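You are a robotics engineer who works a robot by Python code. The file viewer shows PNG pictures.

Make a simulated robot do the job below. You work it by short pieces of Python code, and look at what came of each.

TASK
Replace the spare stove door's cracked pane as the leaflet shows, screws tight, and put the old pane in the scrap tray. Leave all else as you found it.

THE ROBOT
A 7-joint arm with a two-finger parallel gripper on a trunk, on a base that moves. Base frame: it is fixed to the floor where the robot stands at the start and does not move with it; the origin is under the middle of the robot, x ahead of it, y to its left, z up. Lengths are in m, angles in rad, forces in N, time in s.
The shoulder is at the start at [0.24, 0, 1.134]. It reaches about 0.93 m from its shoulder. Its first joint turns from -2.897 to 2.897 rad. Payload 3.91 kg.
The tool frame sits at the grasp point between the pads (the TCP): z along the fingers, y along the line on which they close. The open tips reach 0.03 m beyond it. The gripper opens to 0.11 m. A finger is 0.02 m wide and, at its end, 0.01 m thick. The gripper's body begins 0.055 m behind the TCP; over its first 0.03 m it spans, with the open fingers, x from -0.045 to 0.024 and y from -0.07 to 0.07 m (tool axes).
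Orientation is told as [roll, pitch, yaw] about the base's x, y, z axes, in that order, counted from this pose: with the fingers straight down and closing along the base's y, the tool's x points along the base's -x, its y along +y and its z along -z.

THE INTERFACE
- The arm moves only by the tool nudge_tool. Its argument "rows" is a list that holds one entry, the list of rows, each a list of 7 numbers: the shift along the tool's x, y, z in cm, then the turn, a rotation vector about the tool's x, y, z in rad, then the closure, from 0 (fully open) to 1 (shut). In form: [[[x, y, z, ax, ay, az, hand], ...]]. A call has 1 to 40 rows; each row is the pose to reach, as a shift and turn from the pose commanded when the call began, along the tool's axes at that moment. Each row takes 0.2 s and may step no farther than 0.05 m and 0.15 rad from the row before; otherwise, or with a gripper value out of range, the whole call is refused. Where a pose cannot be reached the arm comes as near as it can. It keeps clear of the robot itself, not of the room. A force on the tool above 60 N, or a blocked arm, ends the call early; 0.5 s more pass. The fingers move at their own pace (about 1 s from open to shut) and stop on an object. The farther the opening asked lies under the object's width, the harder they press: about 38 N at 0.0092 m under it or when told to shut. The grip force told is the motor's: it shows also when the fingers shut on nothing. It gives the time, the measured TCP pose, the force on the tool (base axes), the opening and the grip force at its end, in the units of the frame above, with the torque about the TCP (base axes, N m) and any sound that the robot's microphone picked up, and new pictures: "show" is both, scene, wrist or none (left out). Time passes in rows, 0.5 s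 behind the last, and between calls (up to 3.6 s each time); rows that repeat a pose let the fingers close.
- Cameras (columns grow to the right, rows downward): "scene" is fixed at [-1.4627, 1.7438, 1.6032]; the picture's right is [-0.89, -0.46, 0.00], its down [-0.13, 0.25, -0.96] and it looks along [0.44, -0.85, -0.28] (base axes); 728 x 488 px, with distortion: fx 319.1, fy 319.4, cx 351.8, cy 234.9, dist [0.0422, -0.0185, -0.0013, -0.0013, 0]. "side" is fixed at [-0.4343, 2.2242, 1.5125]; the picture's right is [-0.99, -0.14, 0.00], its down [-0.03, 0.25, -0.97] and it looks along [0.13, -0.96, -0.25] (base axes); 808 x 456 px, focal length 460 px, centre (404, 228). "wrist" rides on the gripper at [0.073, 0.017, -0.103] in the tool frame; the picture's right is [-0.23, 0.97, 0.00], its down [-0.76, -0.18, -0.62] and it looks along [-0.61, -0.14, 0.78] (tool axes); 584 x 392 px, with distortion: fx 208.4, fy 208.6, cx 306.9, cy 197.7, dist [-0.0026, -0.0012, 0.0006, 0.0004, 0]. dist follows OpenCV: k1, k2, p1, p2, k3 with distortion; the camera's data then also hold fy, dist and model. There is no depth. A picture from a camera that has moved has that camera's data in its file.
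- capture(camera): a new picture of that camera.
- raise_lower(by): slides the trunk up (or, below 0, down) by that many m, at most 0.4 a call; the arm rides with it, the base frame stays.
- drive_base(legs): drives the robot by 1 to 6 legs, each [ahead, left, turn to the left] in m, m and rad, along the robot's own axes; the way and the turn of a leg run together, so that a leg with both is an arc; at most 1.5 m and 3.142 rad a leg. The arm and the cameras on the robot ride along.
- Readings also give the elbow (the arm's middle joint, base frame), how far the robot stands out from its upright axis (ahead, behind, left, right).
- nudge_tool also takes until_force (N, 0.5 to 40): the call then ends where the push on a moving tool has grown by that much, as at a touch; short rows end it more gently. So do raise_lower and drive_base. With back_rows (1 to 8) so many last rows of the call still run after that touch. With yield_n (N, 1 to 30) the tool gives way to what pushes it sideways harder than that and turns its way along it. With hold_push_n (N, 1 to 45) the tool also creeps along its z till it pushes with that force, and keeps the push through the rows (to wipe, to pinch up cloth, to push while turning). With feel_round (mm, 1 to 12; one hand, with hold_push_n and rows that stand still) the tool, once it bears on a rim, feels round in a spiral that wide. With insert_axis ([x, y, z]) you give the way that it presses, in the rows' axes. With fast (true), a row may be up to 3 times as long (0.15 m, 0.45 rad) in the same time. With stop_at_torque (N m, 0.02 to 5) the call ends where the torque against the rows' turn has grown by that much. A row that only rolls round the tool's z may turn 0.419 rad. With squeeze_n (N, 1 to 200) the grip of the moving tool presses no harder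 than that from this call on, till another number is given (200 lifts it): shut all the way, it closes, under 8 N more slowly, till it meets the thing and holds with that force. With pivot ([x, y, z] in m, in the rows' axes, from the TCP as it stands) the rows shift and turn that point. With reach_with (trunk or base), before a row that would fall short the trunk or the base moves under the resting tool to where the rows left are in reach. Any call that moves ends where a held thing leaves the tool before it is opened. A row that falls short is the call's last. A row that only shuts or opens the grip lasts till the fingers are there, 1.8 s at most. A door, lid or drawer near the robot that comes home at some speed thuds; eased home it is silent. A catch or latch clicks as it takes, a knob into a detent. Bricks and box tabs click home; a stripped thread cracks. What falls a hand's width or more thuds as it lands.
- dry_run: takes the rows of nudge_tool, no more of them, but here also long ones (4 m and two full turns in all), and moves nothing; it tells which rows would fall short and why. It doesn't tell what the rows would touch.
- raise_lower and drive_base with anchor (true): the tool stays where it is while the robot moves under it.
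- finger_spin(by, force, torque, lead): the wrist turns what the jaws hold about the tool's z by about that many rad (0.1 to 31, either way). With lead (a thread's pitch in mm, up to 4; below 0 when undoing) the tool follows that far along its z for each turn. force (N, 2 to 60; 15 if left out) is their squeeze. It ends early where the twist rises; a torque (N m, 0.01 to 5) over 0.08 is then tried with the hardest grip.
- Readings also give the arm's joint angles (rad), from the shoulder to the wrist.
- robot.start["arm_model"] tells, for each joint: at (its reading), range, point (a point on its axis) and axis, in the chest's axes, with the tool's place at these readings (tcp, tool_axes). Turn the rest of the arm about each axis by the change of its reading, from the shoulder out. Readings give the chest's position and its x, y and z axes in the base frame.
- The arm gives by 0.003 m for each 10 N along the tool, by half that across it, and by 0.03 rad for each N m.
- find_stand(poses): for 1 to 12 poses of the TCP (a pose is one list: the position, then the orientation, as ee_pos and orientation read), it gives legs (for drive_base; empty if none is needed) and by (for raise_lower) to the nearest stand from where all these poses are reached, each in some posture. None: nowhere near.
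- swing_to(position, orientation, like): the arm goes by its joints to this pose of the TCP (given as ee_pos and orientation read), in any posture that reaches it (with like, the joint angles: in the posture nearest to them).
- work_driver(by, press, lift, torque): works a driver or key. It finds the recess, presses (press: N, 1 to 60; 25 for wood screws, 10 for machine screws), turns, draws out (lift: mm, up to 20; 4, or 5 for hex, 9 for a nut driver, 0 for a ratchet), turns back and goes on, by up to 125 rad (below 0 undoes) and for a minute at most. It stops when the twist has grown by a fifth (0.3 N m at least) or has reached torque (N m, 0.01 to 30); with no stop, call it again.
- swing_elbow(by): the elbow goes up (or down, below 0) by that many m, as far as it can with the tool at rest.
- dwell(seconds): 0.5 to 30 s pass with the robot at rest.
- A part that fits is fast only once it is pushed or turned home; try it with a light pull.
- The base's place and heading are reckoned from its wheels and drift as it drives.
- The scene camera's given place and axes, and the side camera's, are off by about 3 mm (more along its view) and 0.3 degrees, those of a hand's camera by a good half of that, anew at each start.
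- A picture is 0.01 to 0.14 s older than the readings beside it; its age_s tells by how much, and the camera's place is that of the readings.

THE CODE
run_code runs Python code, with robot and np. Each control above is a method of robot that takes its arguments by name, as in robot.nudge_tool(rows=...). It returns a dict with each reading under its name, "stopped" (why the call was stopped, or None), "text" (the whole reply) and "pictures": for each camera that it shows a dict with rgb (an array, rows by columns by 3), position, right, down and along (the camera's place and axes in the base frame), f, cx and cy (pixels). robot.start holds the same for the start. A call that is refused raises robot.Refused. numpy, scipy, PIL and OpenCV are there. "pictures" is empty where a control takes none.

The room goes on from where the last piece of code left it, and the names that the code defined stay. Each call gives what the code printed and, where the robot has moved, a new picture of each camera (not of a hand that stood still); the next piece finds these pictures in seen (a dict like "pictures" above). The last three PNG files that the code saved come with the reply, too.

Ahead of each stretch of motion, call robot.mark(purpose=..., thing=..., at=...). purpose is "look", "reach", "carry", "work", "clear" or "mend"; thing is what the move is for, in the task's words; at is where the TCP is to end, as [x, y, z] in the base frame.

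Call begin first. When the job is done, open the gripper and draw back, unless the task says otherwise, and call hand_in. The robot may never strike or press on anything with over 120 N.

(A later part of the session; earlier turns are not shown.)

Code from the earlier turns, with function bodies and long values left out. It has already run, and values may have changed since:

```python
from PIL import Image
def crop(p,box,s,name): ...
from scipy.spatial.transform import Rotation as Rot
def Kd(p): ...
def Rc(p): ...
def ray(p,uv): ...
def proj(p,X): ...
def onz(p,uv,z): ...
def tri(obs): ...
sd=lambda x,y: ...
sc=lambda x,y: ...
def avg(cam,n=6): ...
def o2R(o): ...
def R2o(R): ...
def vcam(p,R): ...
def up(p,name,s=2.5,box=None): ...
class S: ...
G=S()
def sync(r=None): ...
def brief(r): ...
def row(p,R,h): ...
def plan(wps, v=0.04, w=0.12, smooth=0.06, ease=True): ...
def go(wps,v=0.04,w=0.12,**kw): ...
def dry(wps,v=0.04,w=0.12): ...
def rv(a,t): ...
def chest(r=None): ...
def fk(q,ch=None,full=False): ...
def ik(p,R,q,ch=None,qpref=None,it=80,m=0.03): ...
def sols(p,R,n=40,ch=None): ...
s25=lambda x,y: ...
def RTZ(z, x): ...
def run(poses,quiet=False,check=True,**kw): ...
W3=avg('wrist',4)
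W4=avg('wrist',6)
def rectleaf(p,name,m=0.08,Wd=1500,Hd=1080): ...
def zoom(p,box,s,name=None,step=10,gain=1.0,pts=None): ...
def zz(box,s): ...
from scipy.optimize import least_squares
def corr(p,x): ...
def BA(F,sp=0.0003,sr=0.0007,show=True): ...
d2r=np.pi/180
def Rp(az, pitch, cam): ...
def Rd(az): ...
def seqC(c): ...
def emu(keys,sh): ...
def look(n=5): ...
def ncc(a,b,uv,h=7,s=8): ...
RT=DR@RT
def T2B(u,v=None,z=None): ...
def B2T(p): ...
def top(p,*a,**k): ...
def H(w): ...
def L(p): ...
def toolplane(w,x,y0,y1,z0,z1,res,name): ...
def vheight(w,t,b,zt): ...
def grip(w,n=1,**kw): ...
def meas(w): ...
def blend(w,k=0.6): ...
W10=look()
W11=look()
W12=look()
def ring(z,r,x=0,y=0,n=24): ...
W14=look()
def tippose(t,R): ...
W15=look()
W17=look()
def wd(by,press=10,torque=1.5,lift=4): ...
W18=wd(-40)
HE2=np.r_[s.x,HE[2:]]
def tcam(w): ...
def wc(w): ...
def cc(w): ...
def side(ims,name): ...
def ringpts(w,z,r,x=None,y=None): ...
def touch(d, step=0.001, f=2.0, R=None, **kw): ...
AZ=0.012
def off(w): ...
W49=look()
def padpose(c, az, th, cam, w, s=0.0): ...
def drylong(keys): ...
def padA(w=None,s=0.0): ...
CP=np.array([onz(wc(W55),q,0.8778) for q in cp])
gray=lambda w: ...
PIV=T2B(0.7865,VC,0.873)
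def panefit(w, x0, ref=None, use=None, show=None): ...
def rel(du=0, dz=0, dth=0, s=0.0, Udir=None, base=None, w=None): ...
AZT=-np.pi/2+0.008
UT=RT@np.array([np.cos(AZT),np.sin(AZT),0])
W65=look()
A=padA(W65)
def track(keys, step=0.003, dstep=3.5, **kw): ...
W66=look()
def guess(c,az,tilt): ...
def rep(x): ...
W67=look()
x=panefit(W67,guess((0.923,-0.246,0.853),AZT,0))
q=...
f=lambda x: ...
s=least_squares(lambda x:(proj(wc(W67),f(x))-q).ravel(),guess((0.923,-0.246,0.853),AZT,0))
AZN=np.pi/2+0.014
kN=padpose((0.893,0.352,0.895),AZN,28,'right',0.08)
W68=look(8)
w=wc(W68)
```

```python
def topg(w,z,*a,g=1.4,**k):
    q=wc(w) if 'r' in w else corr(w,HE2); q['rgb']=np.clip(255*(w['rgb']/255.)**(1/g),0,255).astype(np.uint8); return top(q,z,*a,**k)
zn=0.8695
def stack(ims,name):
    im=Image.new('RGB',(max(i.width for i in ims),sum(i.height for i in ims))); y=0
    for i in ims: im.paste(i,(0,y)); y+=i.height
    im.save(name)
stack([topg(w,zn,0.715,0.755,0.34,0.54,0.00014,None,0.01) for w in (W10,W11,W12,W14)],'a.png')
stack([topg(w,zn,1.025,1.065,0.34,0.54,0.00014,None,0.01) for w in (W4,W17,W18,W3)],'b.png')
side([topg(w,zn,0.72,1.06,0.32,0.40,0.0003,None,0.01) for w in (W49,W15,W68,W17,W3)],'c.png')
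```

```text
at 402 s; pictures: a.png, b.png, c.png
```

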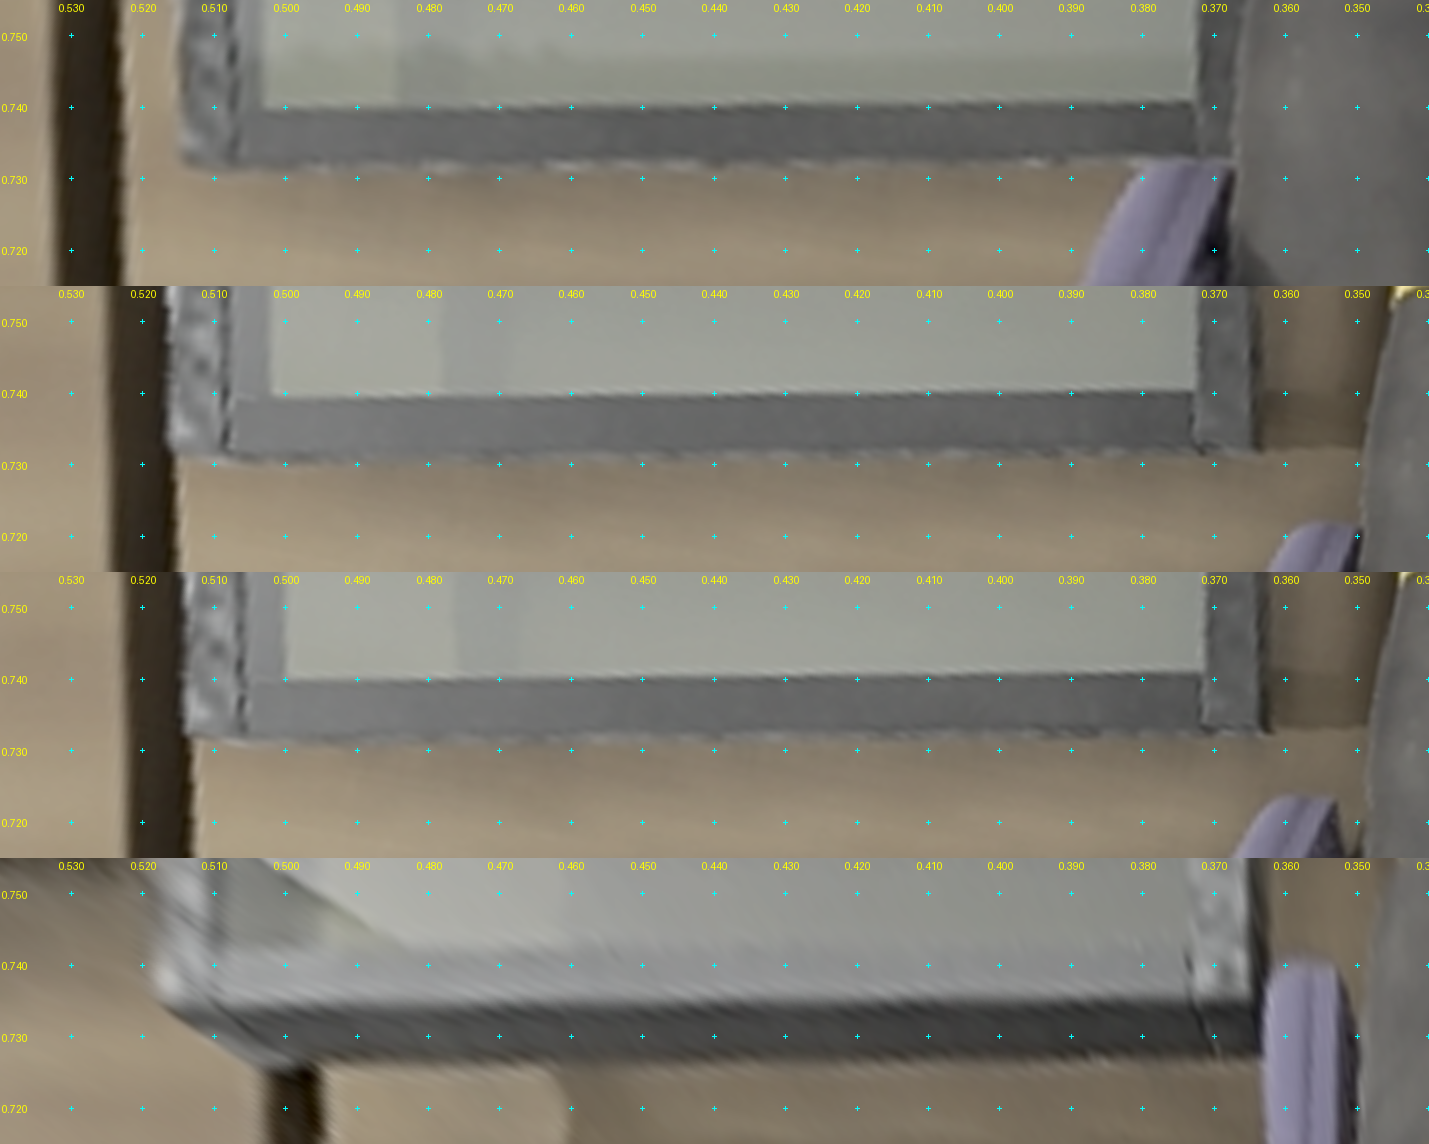

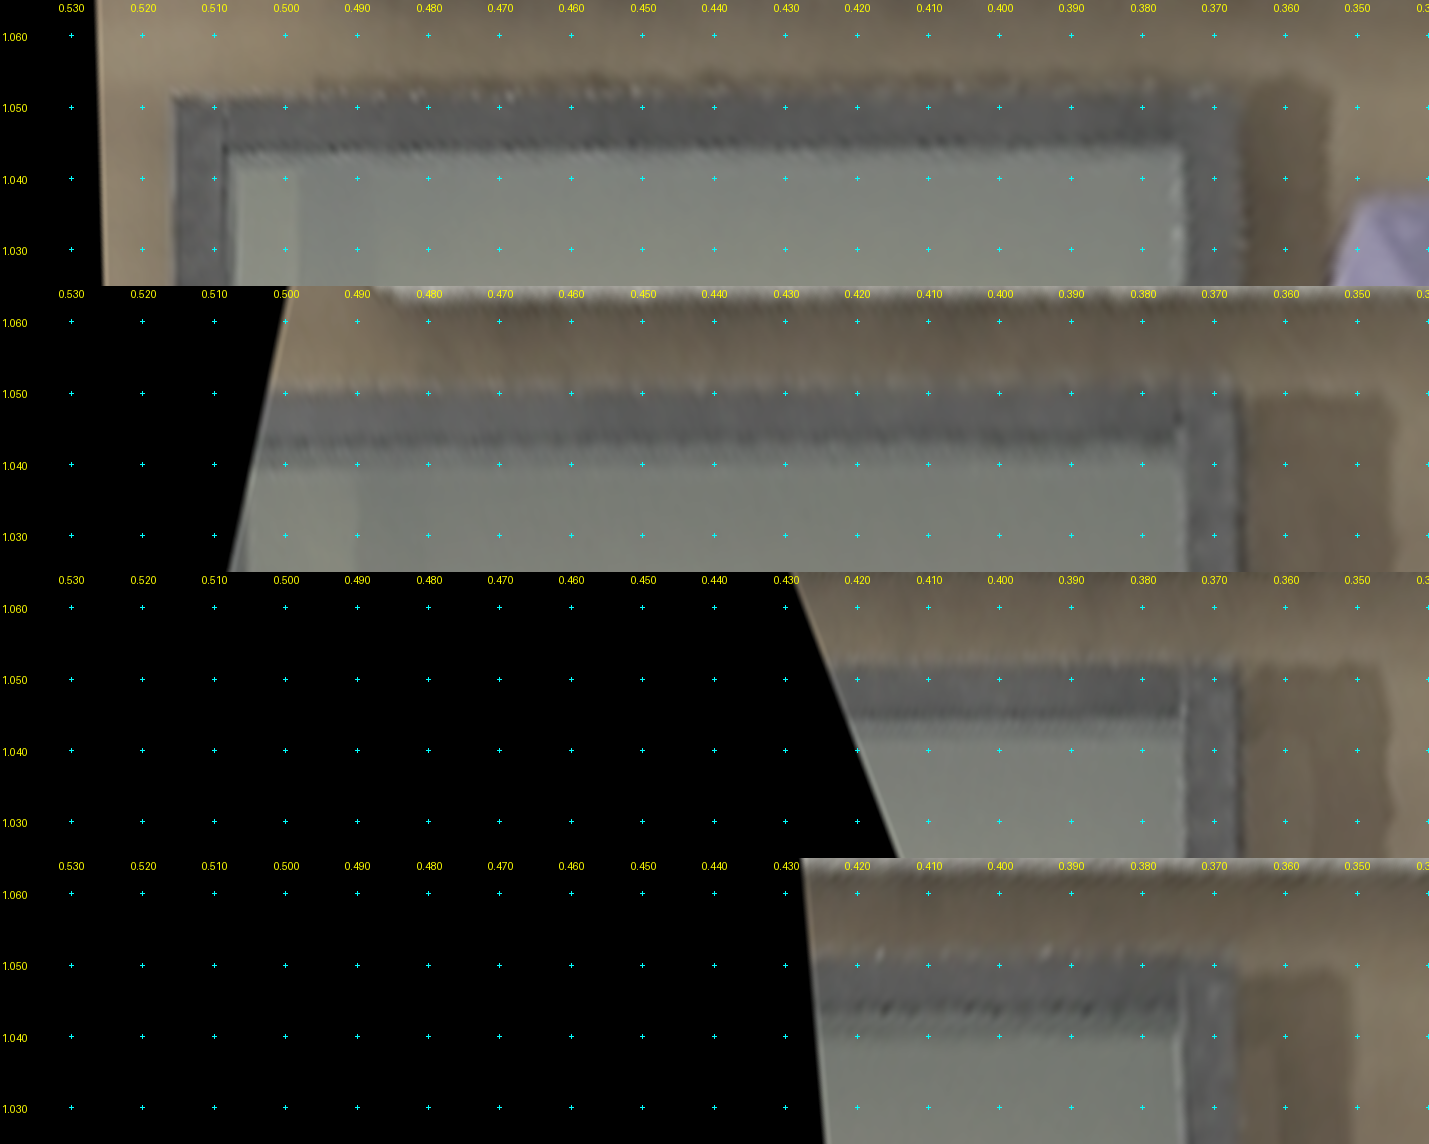

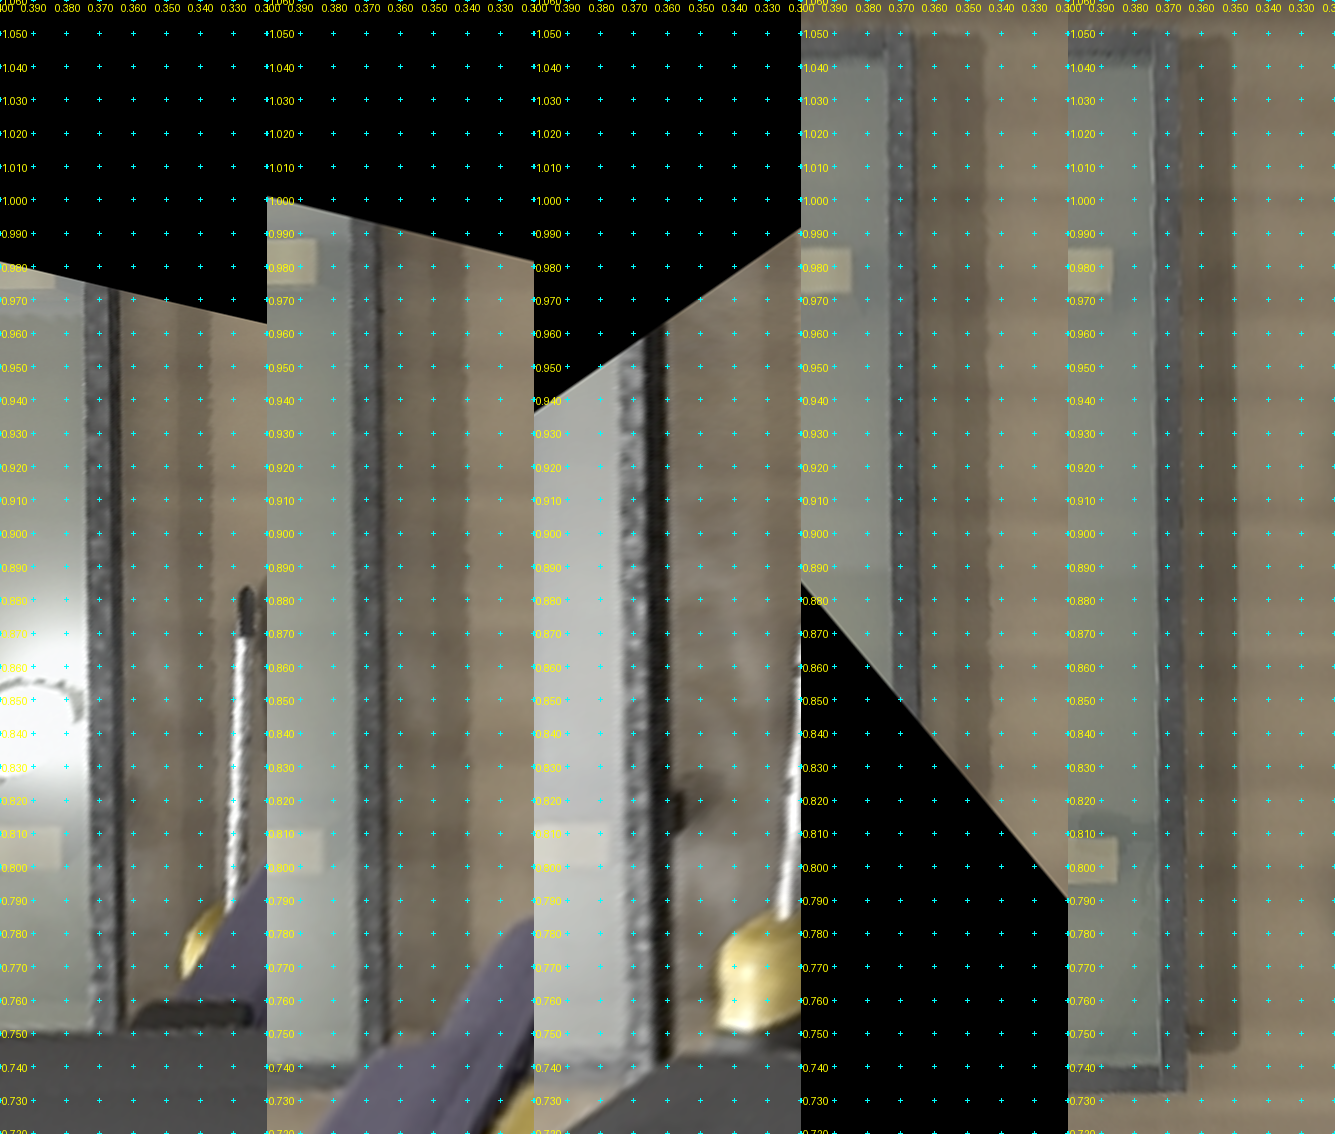

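```python
AZN=np.pi/2+0.007; UN=RT@np.array([np.cos(AZN),np.sin(AZN),0]); UC=0.892
kN=padpose((UC,0.354,0.872),AZN,21,'right',0.1097)
robot.mark(purpose="reach",thing="new pane",at=L(padpose((UC,0.381,0.859),AZN,21,'right',0.1097)[0]))
wps=[padpose((UC,0.33,0.91),AZN,26,'right',0.1097),kN]
drylong(wps+[padpose((UC,0.381,0.859),AZN,21,'right',0.1097),padpose((UC,0.38,0.97),AZN,28,'right',0.0),padpose((0.84,0.2,0.98),0.8,30,'right',0.0),padpose((0.81,0.061,0.98),AZ,26,'right',0.0),padpose((0.81,0.061,0.92),AZ,22,'right',0.0),padpose((0.785,0.061,0.872),AZ,55,'right',0.06)])
go(wps,w=0.12)
W69=look(8); blend(W69); up(W69,'a.png'); print(padA(W69)); crop(avg('side',3),(115,190,265,290),8,'c.png')
```

```text
every row is in reach
t 404.8 p [0.8317, 0.4927, 0.9345] o [-1.206, -0.001, -2.968] F [1.0, -0.8, -0.1] T [0.0, -0.02, -0.02] w 0.1086 gf 0.1 q [-0.648, 1.693, 2.059, 1.539, 2.642, 1.44, -0.463] elb [0.55, 0.2295, 1.17] stop None
   > joints allow a turn about the tool's z of: [3.665, -2.793]
   err mm [-0.1 -2.6  0.5] rot [0.002 0.001 0.005]
[0.8912 0.3516 0.8728]
at 405 s; pictures: scene, wrist, side, a.png, c.png
```

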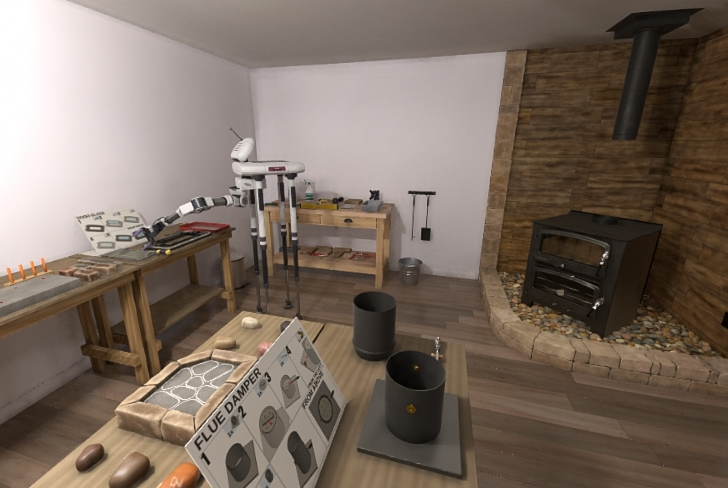

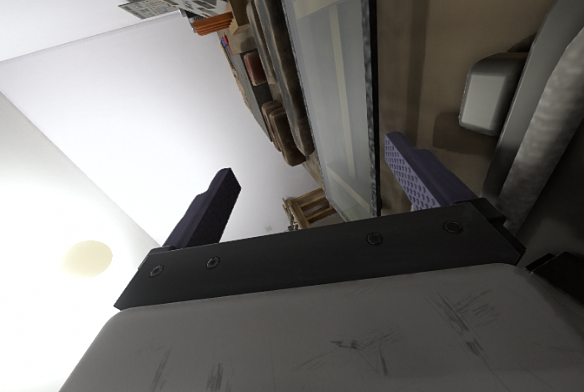

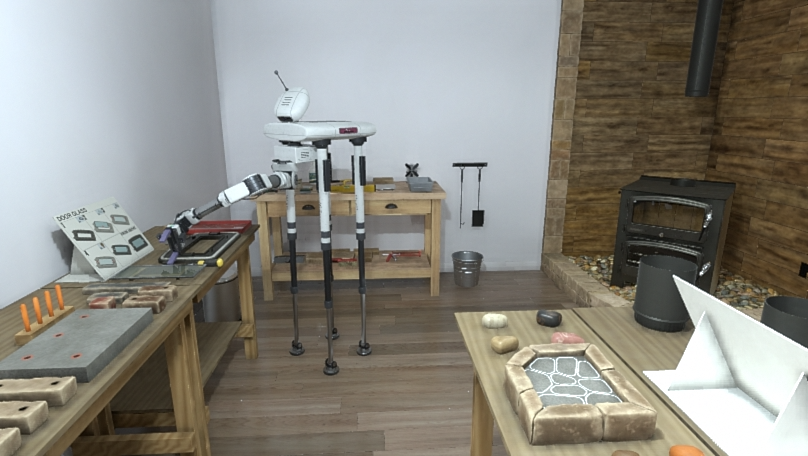

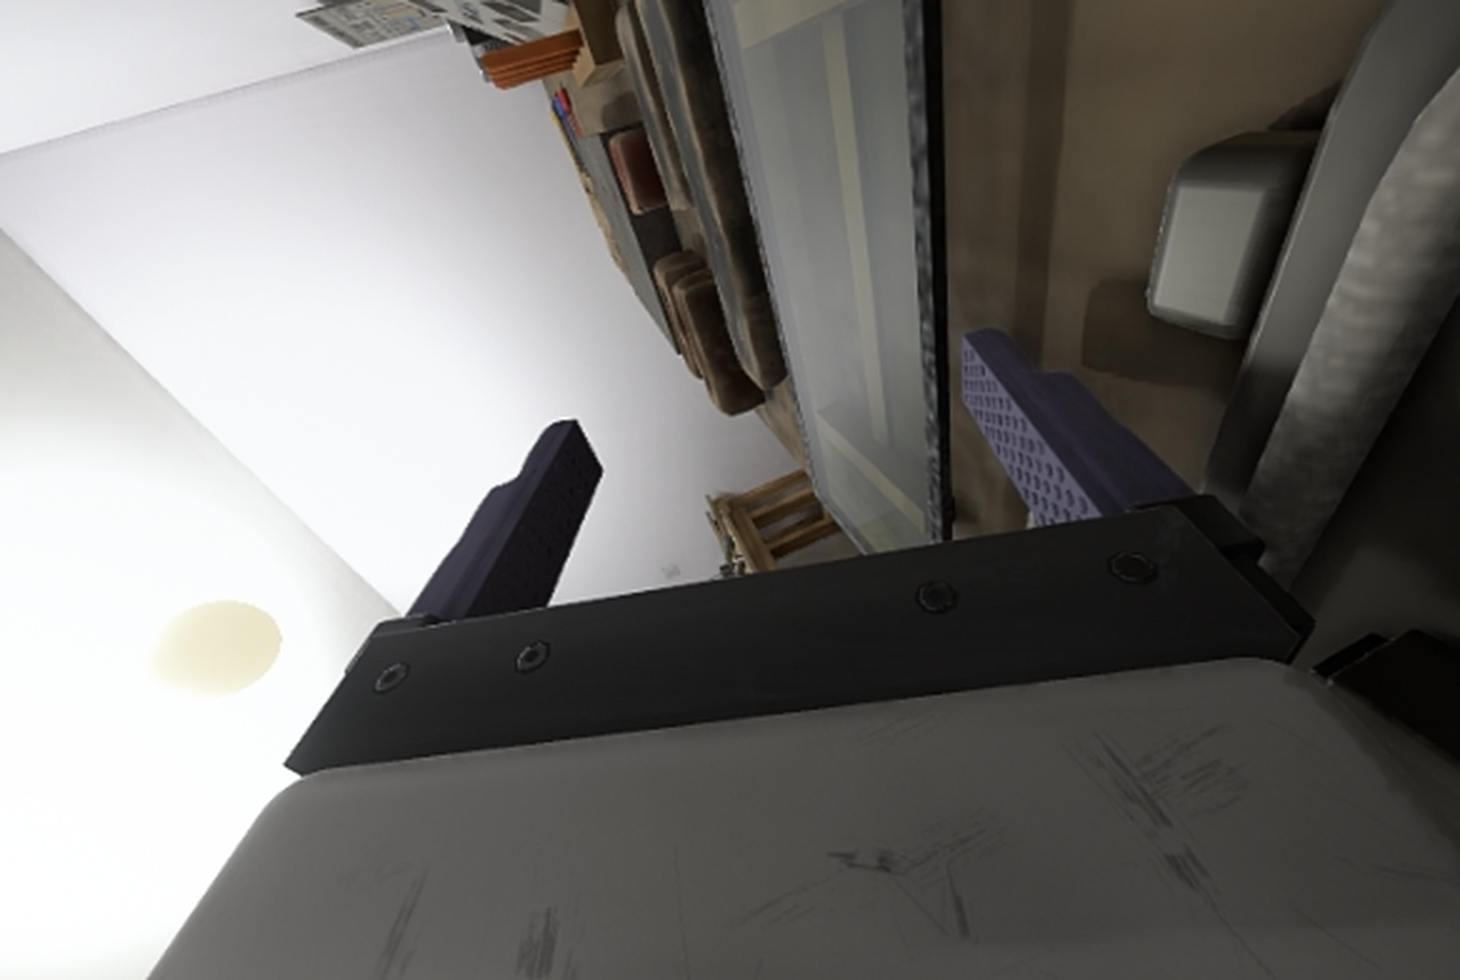

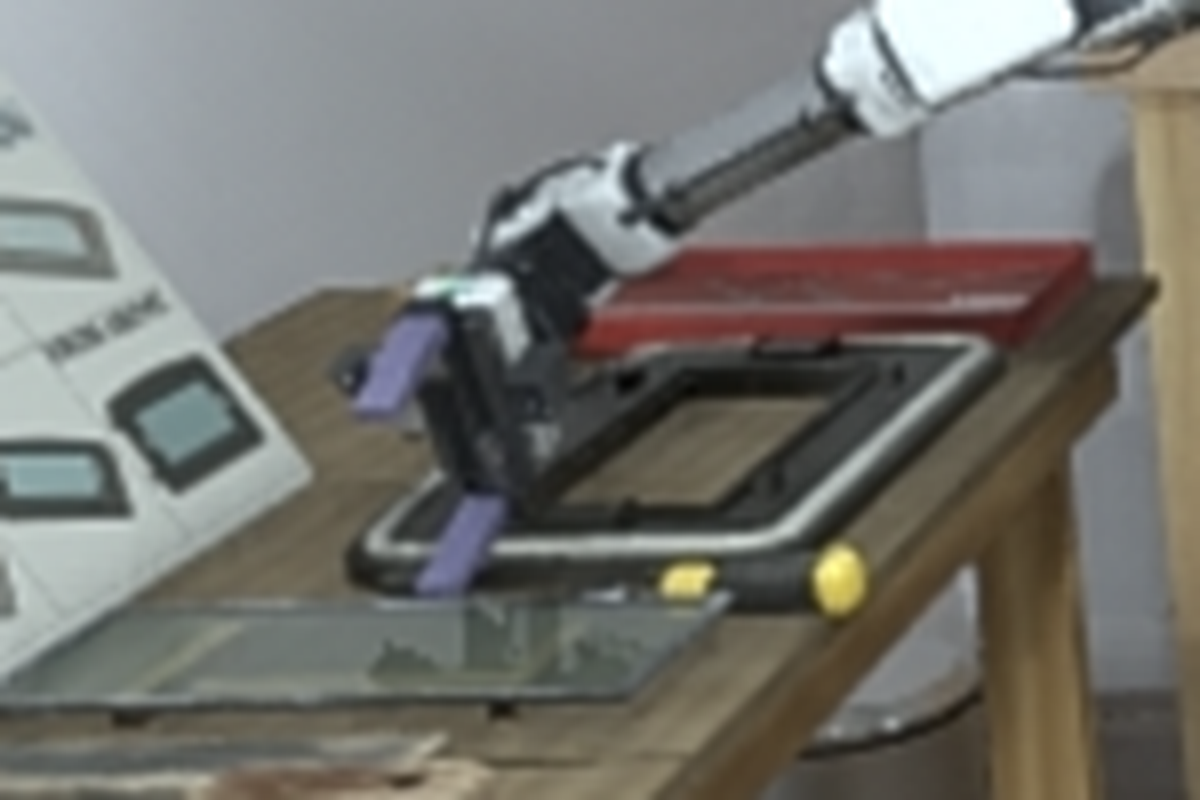

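```python
G.p+=0.4*(meas(W69)[0]-G.p)
Wd=0.1087
poses=plan([padpose((UC,0.360,0.866),AZN,21,'right',Wd)[:2]+(0,),padpose((UC-0.0001,0.378,0.8593),AZN,21,'right',Wd)[:2]+(0,),padpose((UC-0.0001,0.3815,0.8593),AZN,21,'right',Wd)[:2]+(0,)],v=0.003)
run(poses,until_force=4)
W70=look(8); print(padA(W70)); up(W70,'a.png')
ed=np.array([T2B(u,0.365+0.007*(u-UC),z) for u in np.arange(0.80,0.97,0.02) for z in (0.8703,0.8655)]+[T2B(0.7313,0.514,0.8703)])
zoom(W70,(300,90,450,230),8,'b.png',gain=1.6,pts=proj(wc(W70),ed))
```

```text
t 407.9 p [0.8283, 0.5215, 0.9216] o [-1.206, 0.001, -2.977] F [1.2, -0.1, 2.5] T [0.03, -0.02, -0.04] w 0.1081 gf 0.0 q [-0.637, 1.66, 2.077, 1.438, 2.667, 1.356, -0.445] elb [0.5555, 0.2312, 1.1581] stop stopped in row 13: the force on the tool changed by as much as was asked; the commanded pose now lies on the row's line, as far along as the tool got
   > joints allow a turn about the tool's z of: [3.665, -2.618]
   > stopped in row 13: the force on the tool changed by as much as was asked; the commanded pose now lies on the row's line, as far along as the tool got
   err mm [0. 0. 0.] rot [0. 0. 0.]
[0.8927 0.3796 0.8604]
at 408 s; pictures: scene, wrist, side, a.png, b.png
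```

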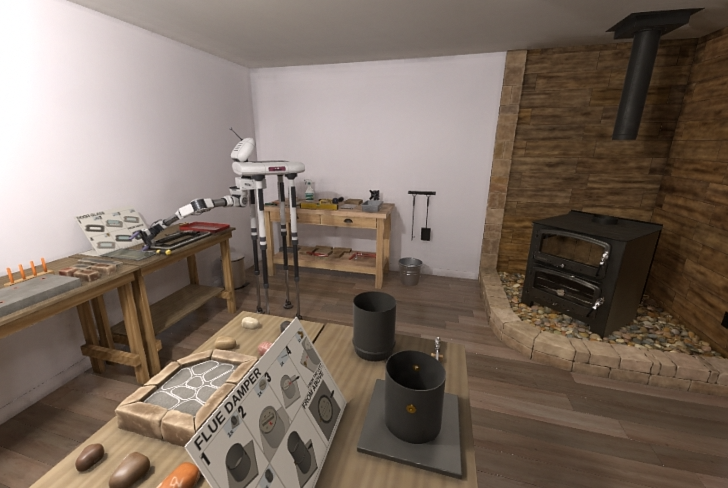

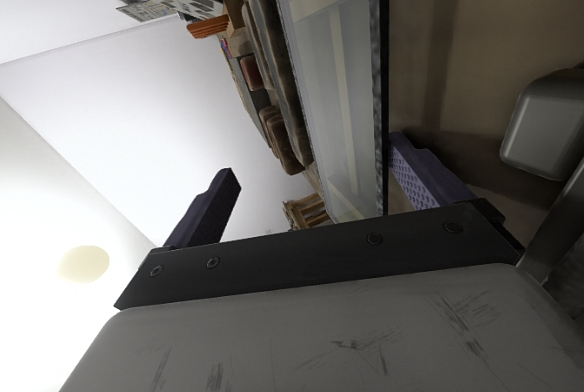

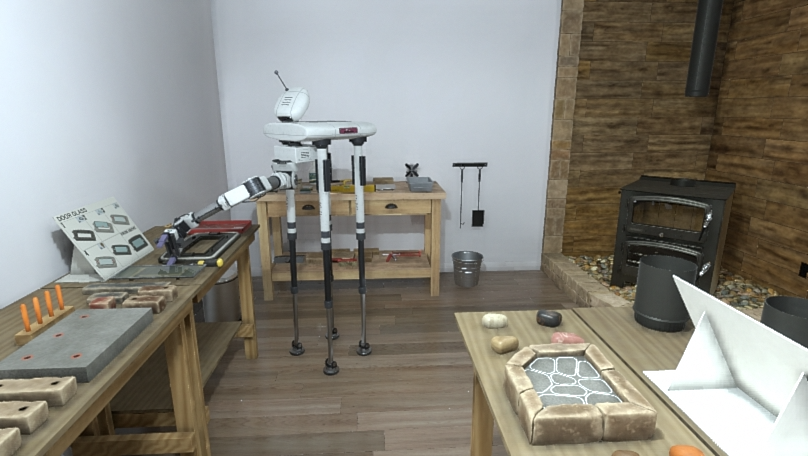

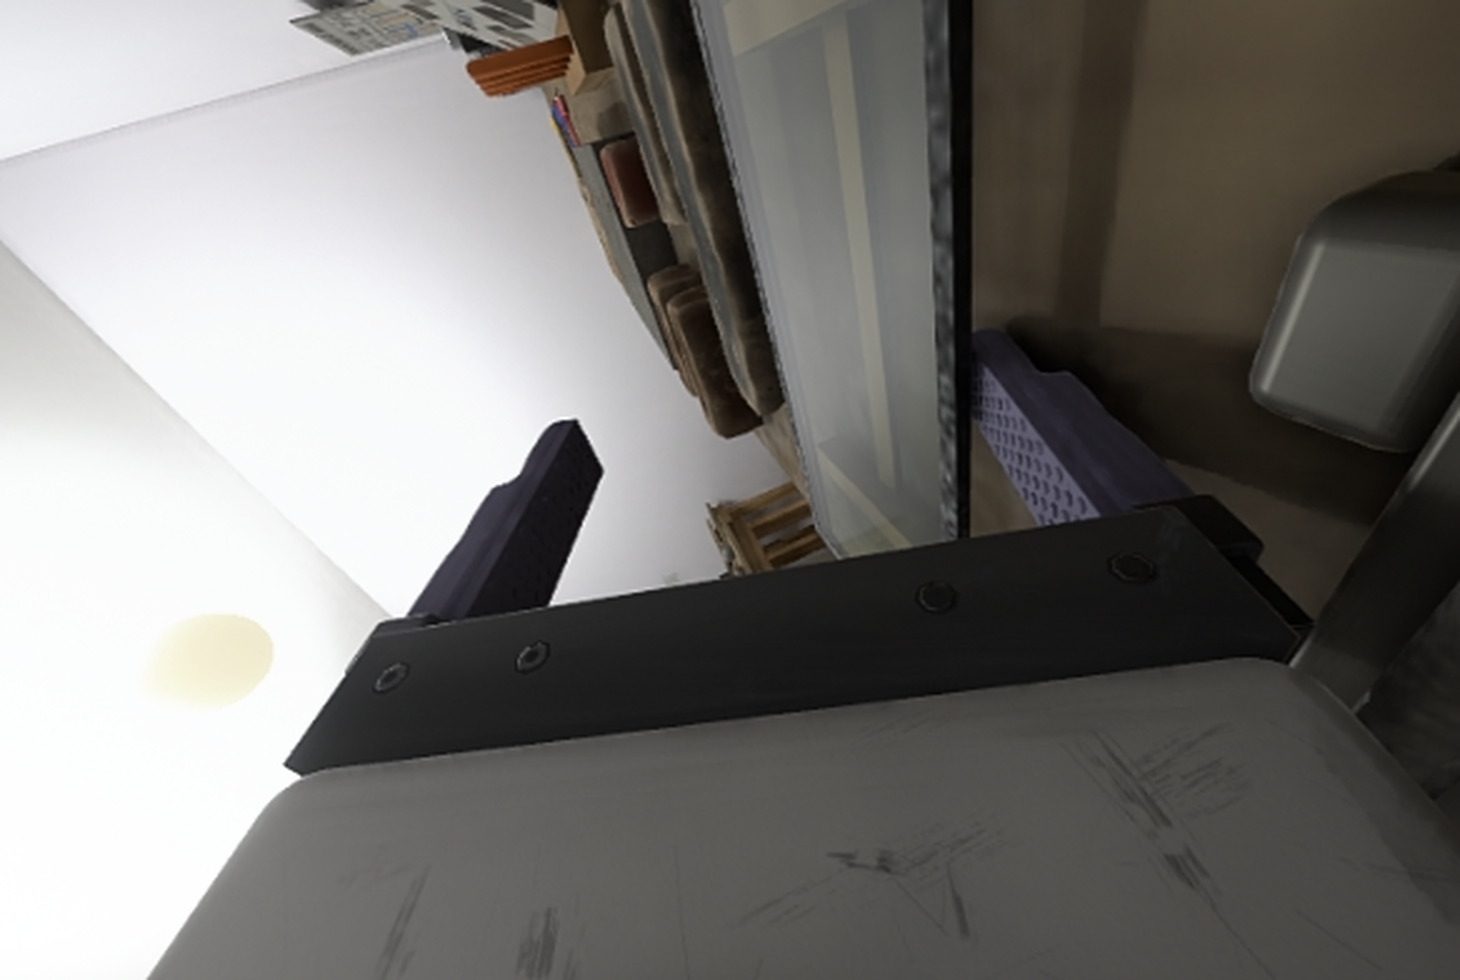

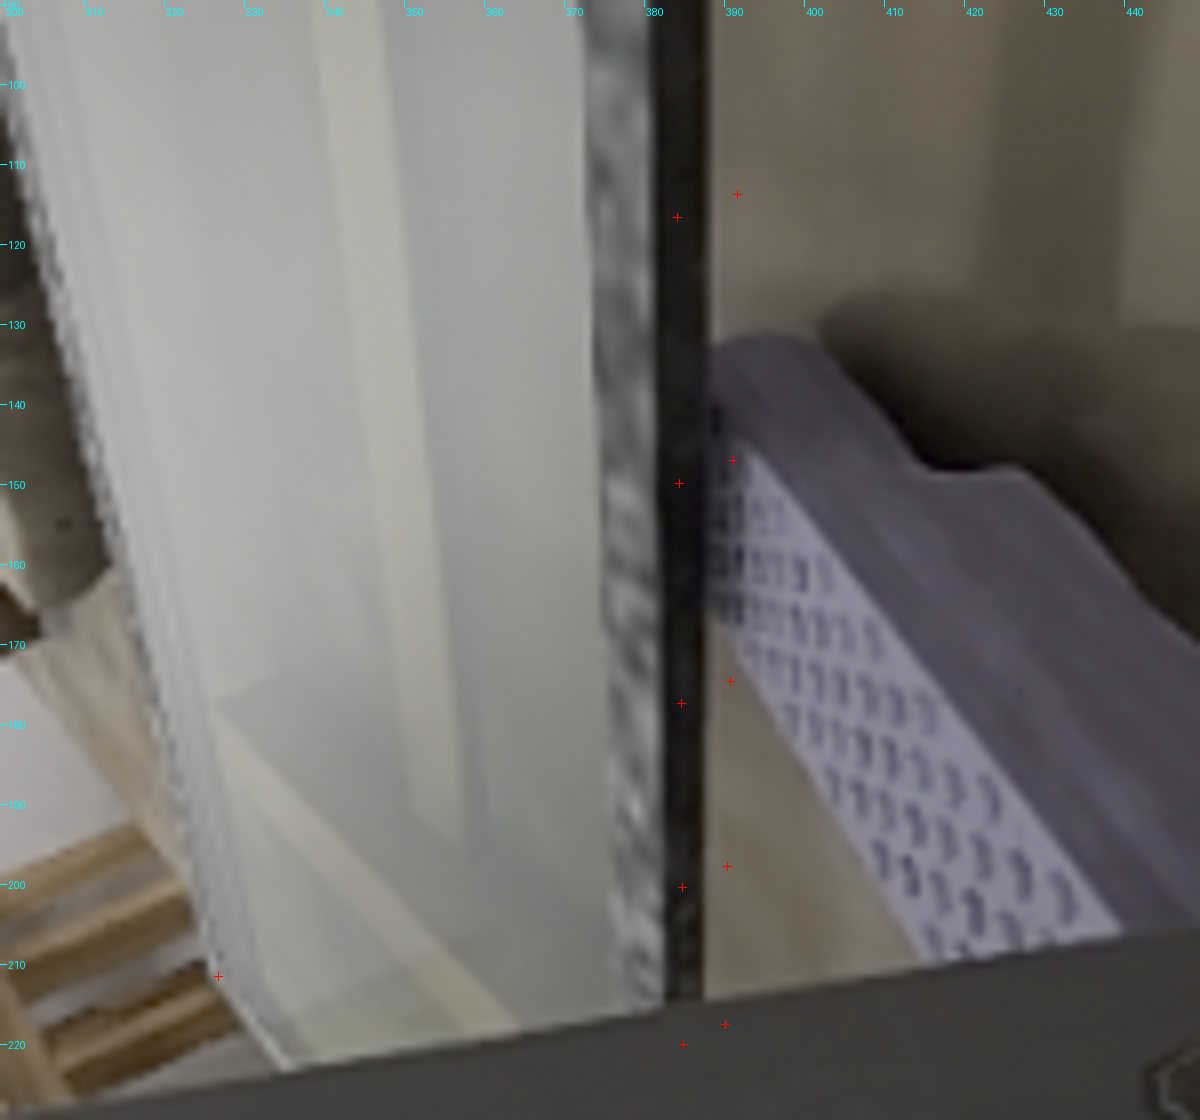

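```python
G.p,G.R=meas(W70); G.R=Rot.from_matrix([G.R,Rp(AZN,21*d2r,'right')]).mean().as_matrix()
run([rel(0.0015,0.0004,Udir=UN),rel(0.003,0.0005,Udir=UN),rel(0.0045,0.0005,Udir=UN)],until_force=6)
W71=look(8); print(padA(W71))
robot.mark(purpose="work",thing="tilt up and pinch the new pane",at=L(G.p))
run([(G.p,G.R,H(x)) for x in (0.095,0.08,0.06)],check=False)
W72=look(8); up(W71,'a.png',2); up(W72,'b.png',2); crop(avg('side',3),(115,190,265,290),8,'c.png')
```

```text
t 408.8 p [0.8265, 0.5227, 0.9213] o [-1.203, 0.001, -2.976] F [0.1, 0.0, 0.2] T [-0.04, -0.09, -0.01] w 0.1086 gf 0.1 q [-0.639, 1.662, 2.075, 1.431, 2.662, 1.347, -0.436] elb [0.5537, 0.2283, 1.1573] stop None
   > joints allow a turn about the tool's z of: [3.665, -2.618]
   err mm [-1.  -2.  -0.8] rot [-0.002 -0.001 -0.001]
[0.8917 0.3823 0.8596]
t 410.2 p [0.8278, 0.5237, 0.9213] o [-1.198, 0.001, -2.976] F [-0.1, -0.4, -1.4] T [-0.01, -0.01, 0.0] w 0.0604 gf 0.8 q [-0.639, 1.66, 2.075, 1.426, 2.656, 1.344, -0.433] elb [0.5553, 0.2311, 1.1542] stop None
   > mean force: [0.3, -1.41, -1.7]
   > joints allow a turn about the tool's z of: [3.665, -2.618]
   err mm [ 0.3 -1.  -0.8] rot [-0.007 -0.001 -0.001]
at 410 s; pictures: scene, wrist, side, a.png, b.png, c.png
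```

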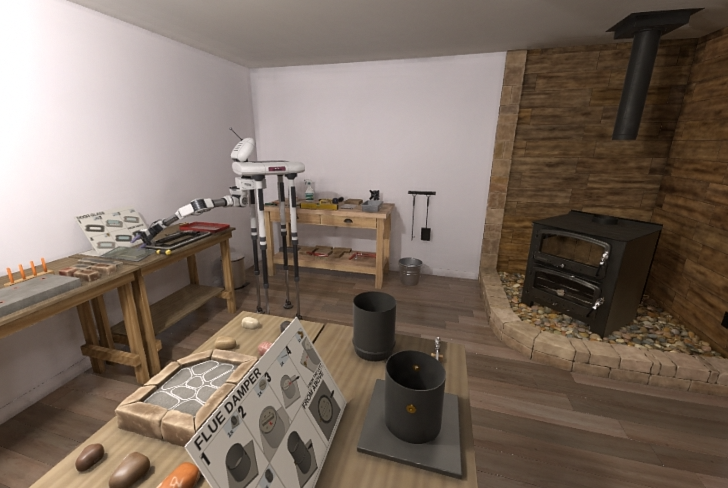

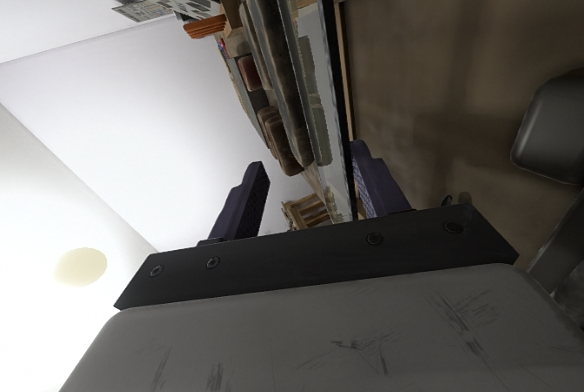

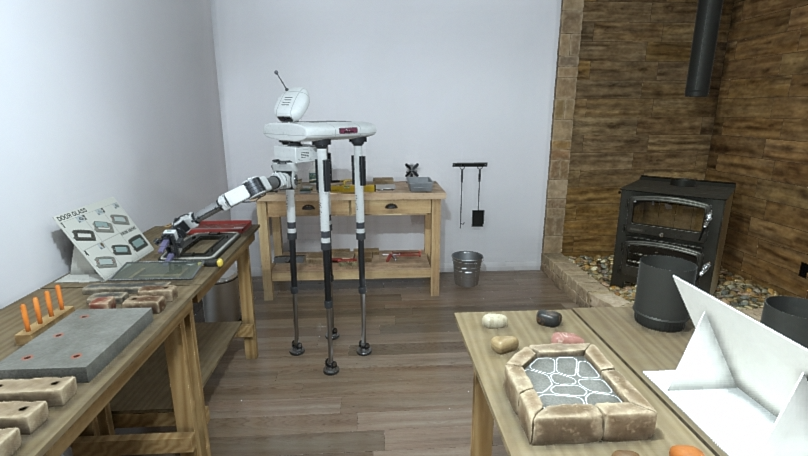

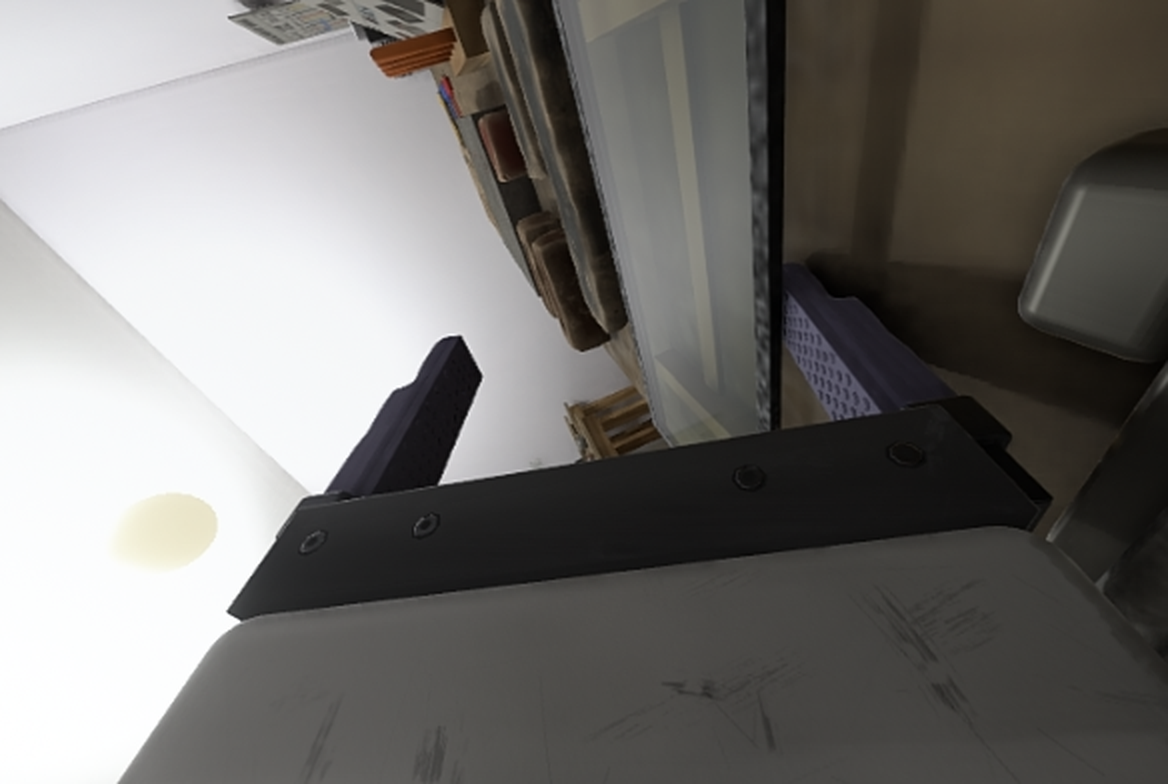

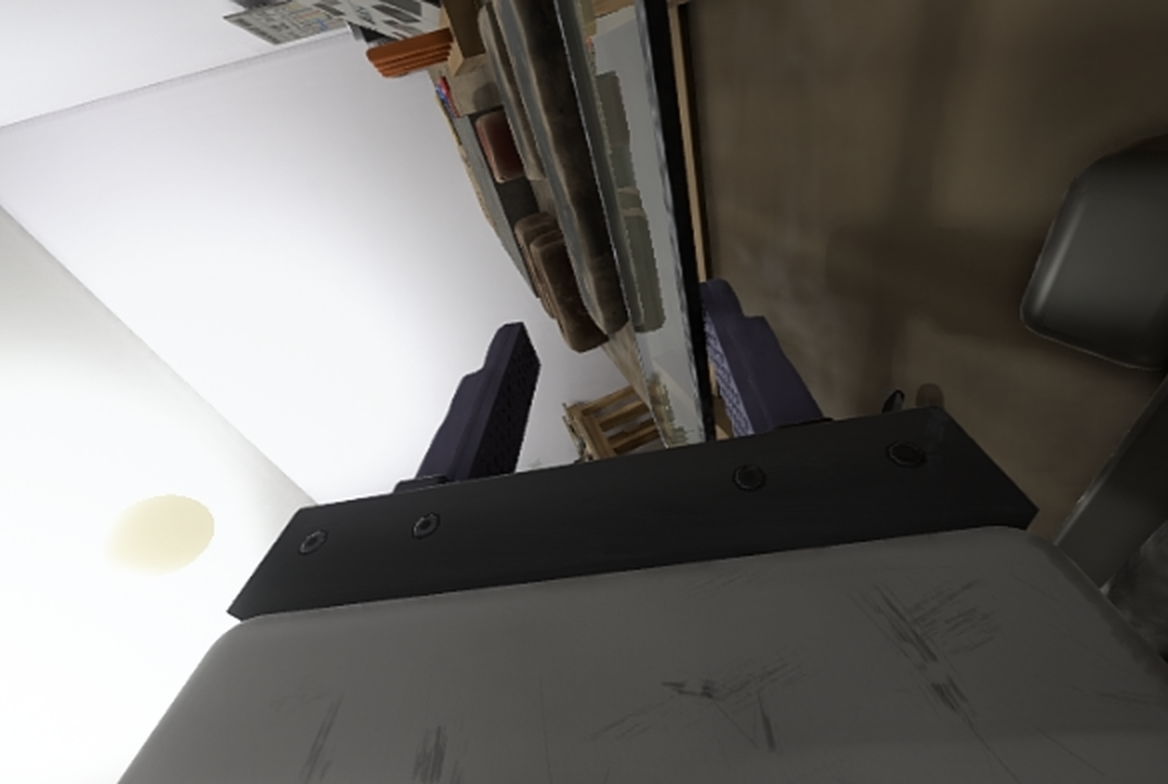

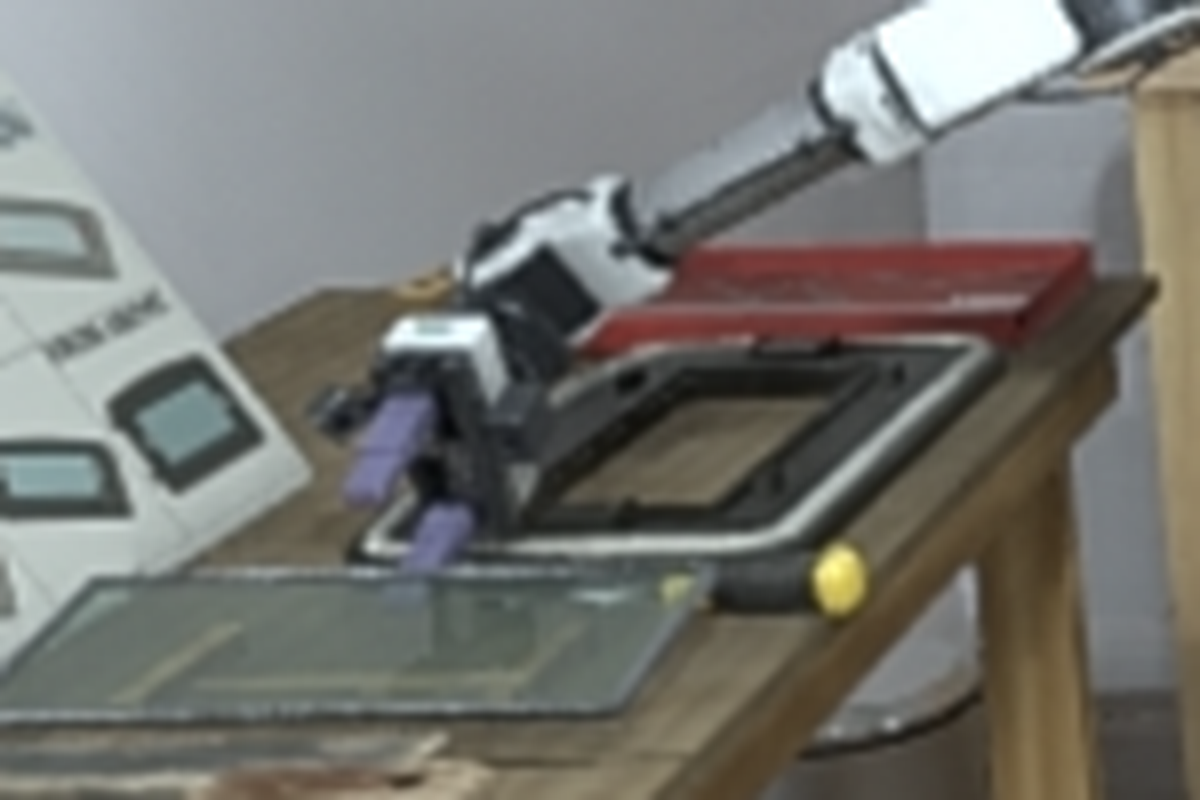

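```python
run([(G.p,G.R,H(x)) for x in (0.04,0.02,0.0)],check=False)
W73=look(8)
assert 0.002<G.r['grip_width']<0.008
robot.mark(purpose="carry",thing="new pane to the door",at=L(T2B(0.79,0.061,0.93)))
run(plan([(G.p+[0,0,0.025],None,1)],v=0.005),until_force=10)
W74=look(8)
side([zoom(W72,(320,110,385,230),7,None,gain=1.8),zoom(W73,(275,110,340,230),7,None,gain=1.8),zoom(W74,(275,110,340,230),7,None,gain=1.8)],'a.png'); up(W74,'b.png',2); crop(avg('side',3),(95,190,245,290),8,'c.png')
print([B2T(meas(w)[0]) for w in (W69,W70,W71,W72,W73,W74)])
```

```text
t 412.5 p [0.8265, 0.5249, 0.9211] o [-1.184, 0.001, -2.976] F [0.7, 0.1, 0.4] T [-0.46, -0.07, 0.01] w 0.0047 gf 37.6 q [-0.642, 1.663, 2.068, 1.431, 2.644, 1.34, -0.426] elb [0.5496, 0.2269, 1.157] stop None
   > mean force: [0.11, -0.09, -1.29]
   > joints allow a turn about the tool's z of: [3.665, -2.793]
   err mm [-1.   0.2 -1. ] rot [-0.021 -0.004 -0.001]
t 414.3 p [0.8268, 0.5241, 0.9465] o [-1.196, -0.002, -2.975] F [-0.2, -0.3, -5.7] T [-0.49, -0.1, 0.0] w 0.0047 gf 38.6 q [-0.654, 1.702, 2.047, 1.457, 2.625, 1.356, -0.407] elb [0.5508, 0.2275, 1.1719] stop None
   > joints allow a turn about the tool's z of: [3.665, -2.793]
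   err mm [-0.7 -0.6 -0.6] rot [-0.01   0.001  0.   ]
[array([0.8914, 0.343 , 0.9342]), array([0.8926, 0.3709, 0.9216]), array([0.8916, 0.3739, 0.9211]), array([0.8919, 0.3742, 0.9203]), array([0.8915, 0.375 , 0.9208]), array([0.8913, 0.3741, 0.9458])]
at 414 s; pictures: scene, wrist, side, a.png, b.png, c.png
```

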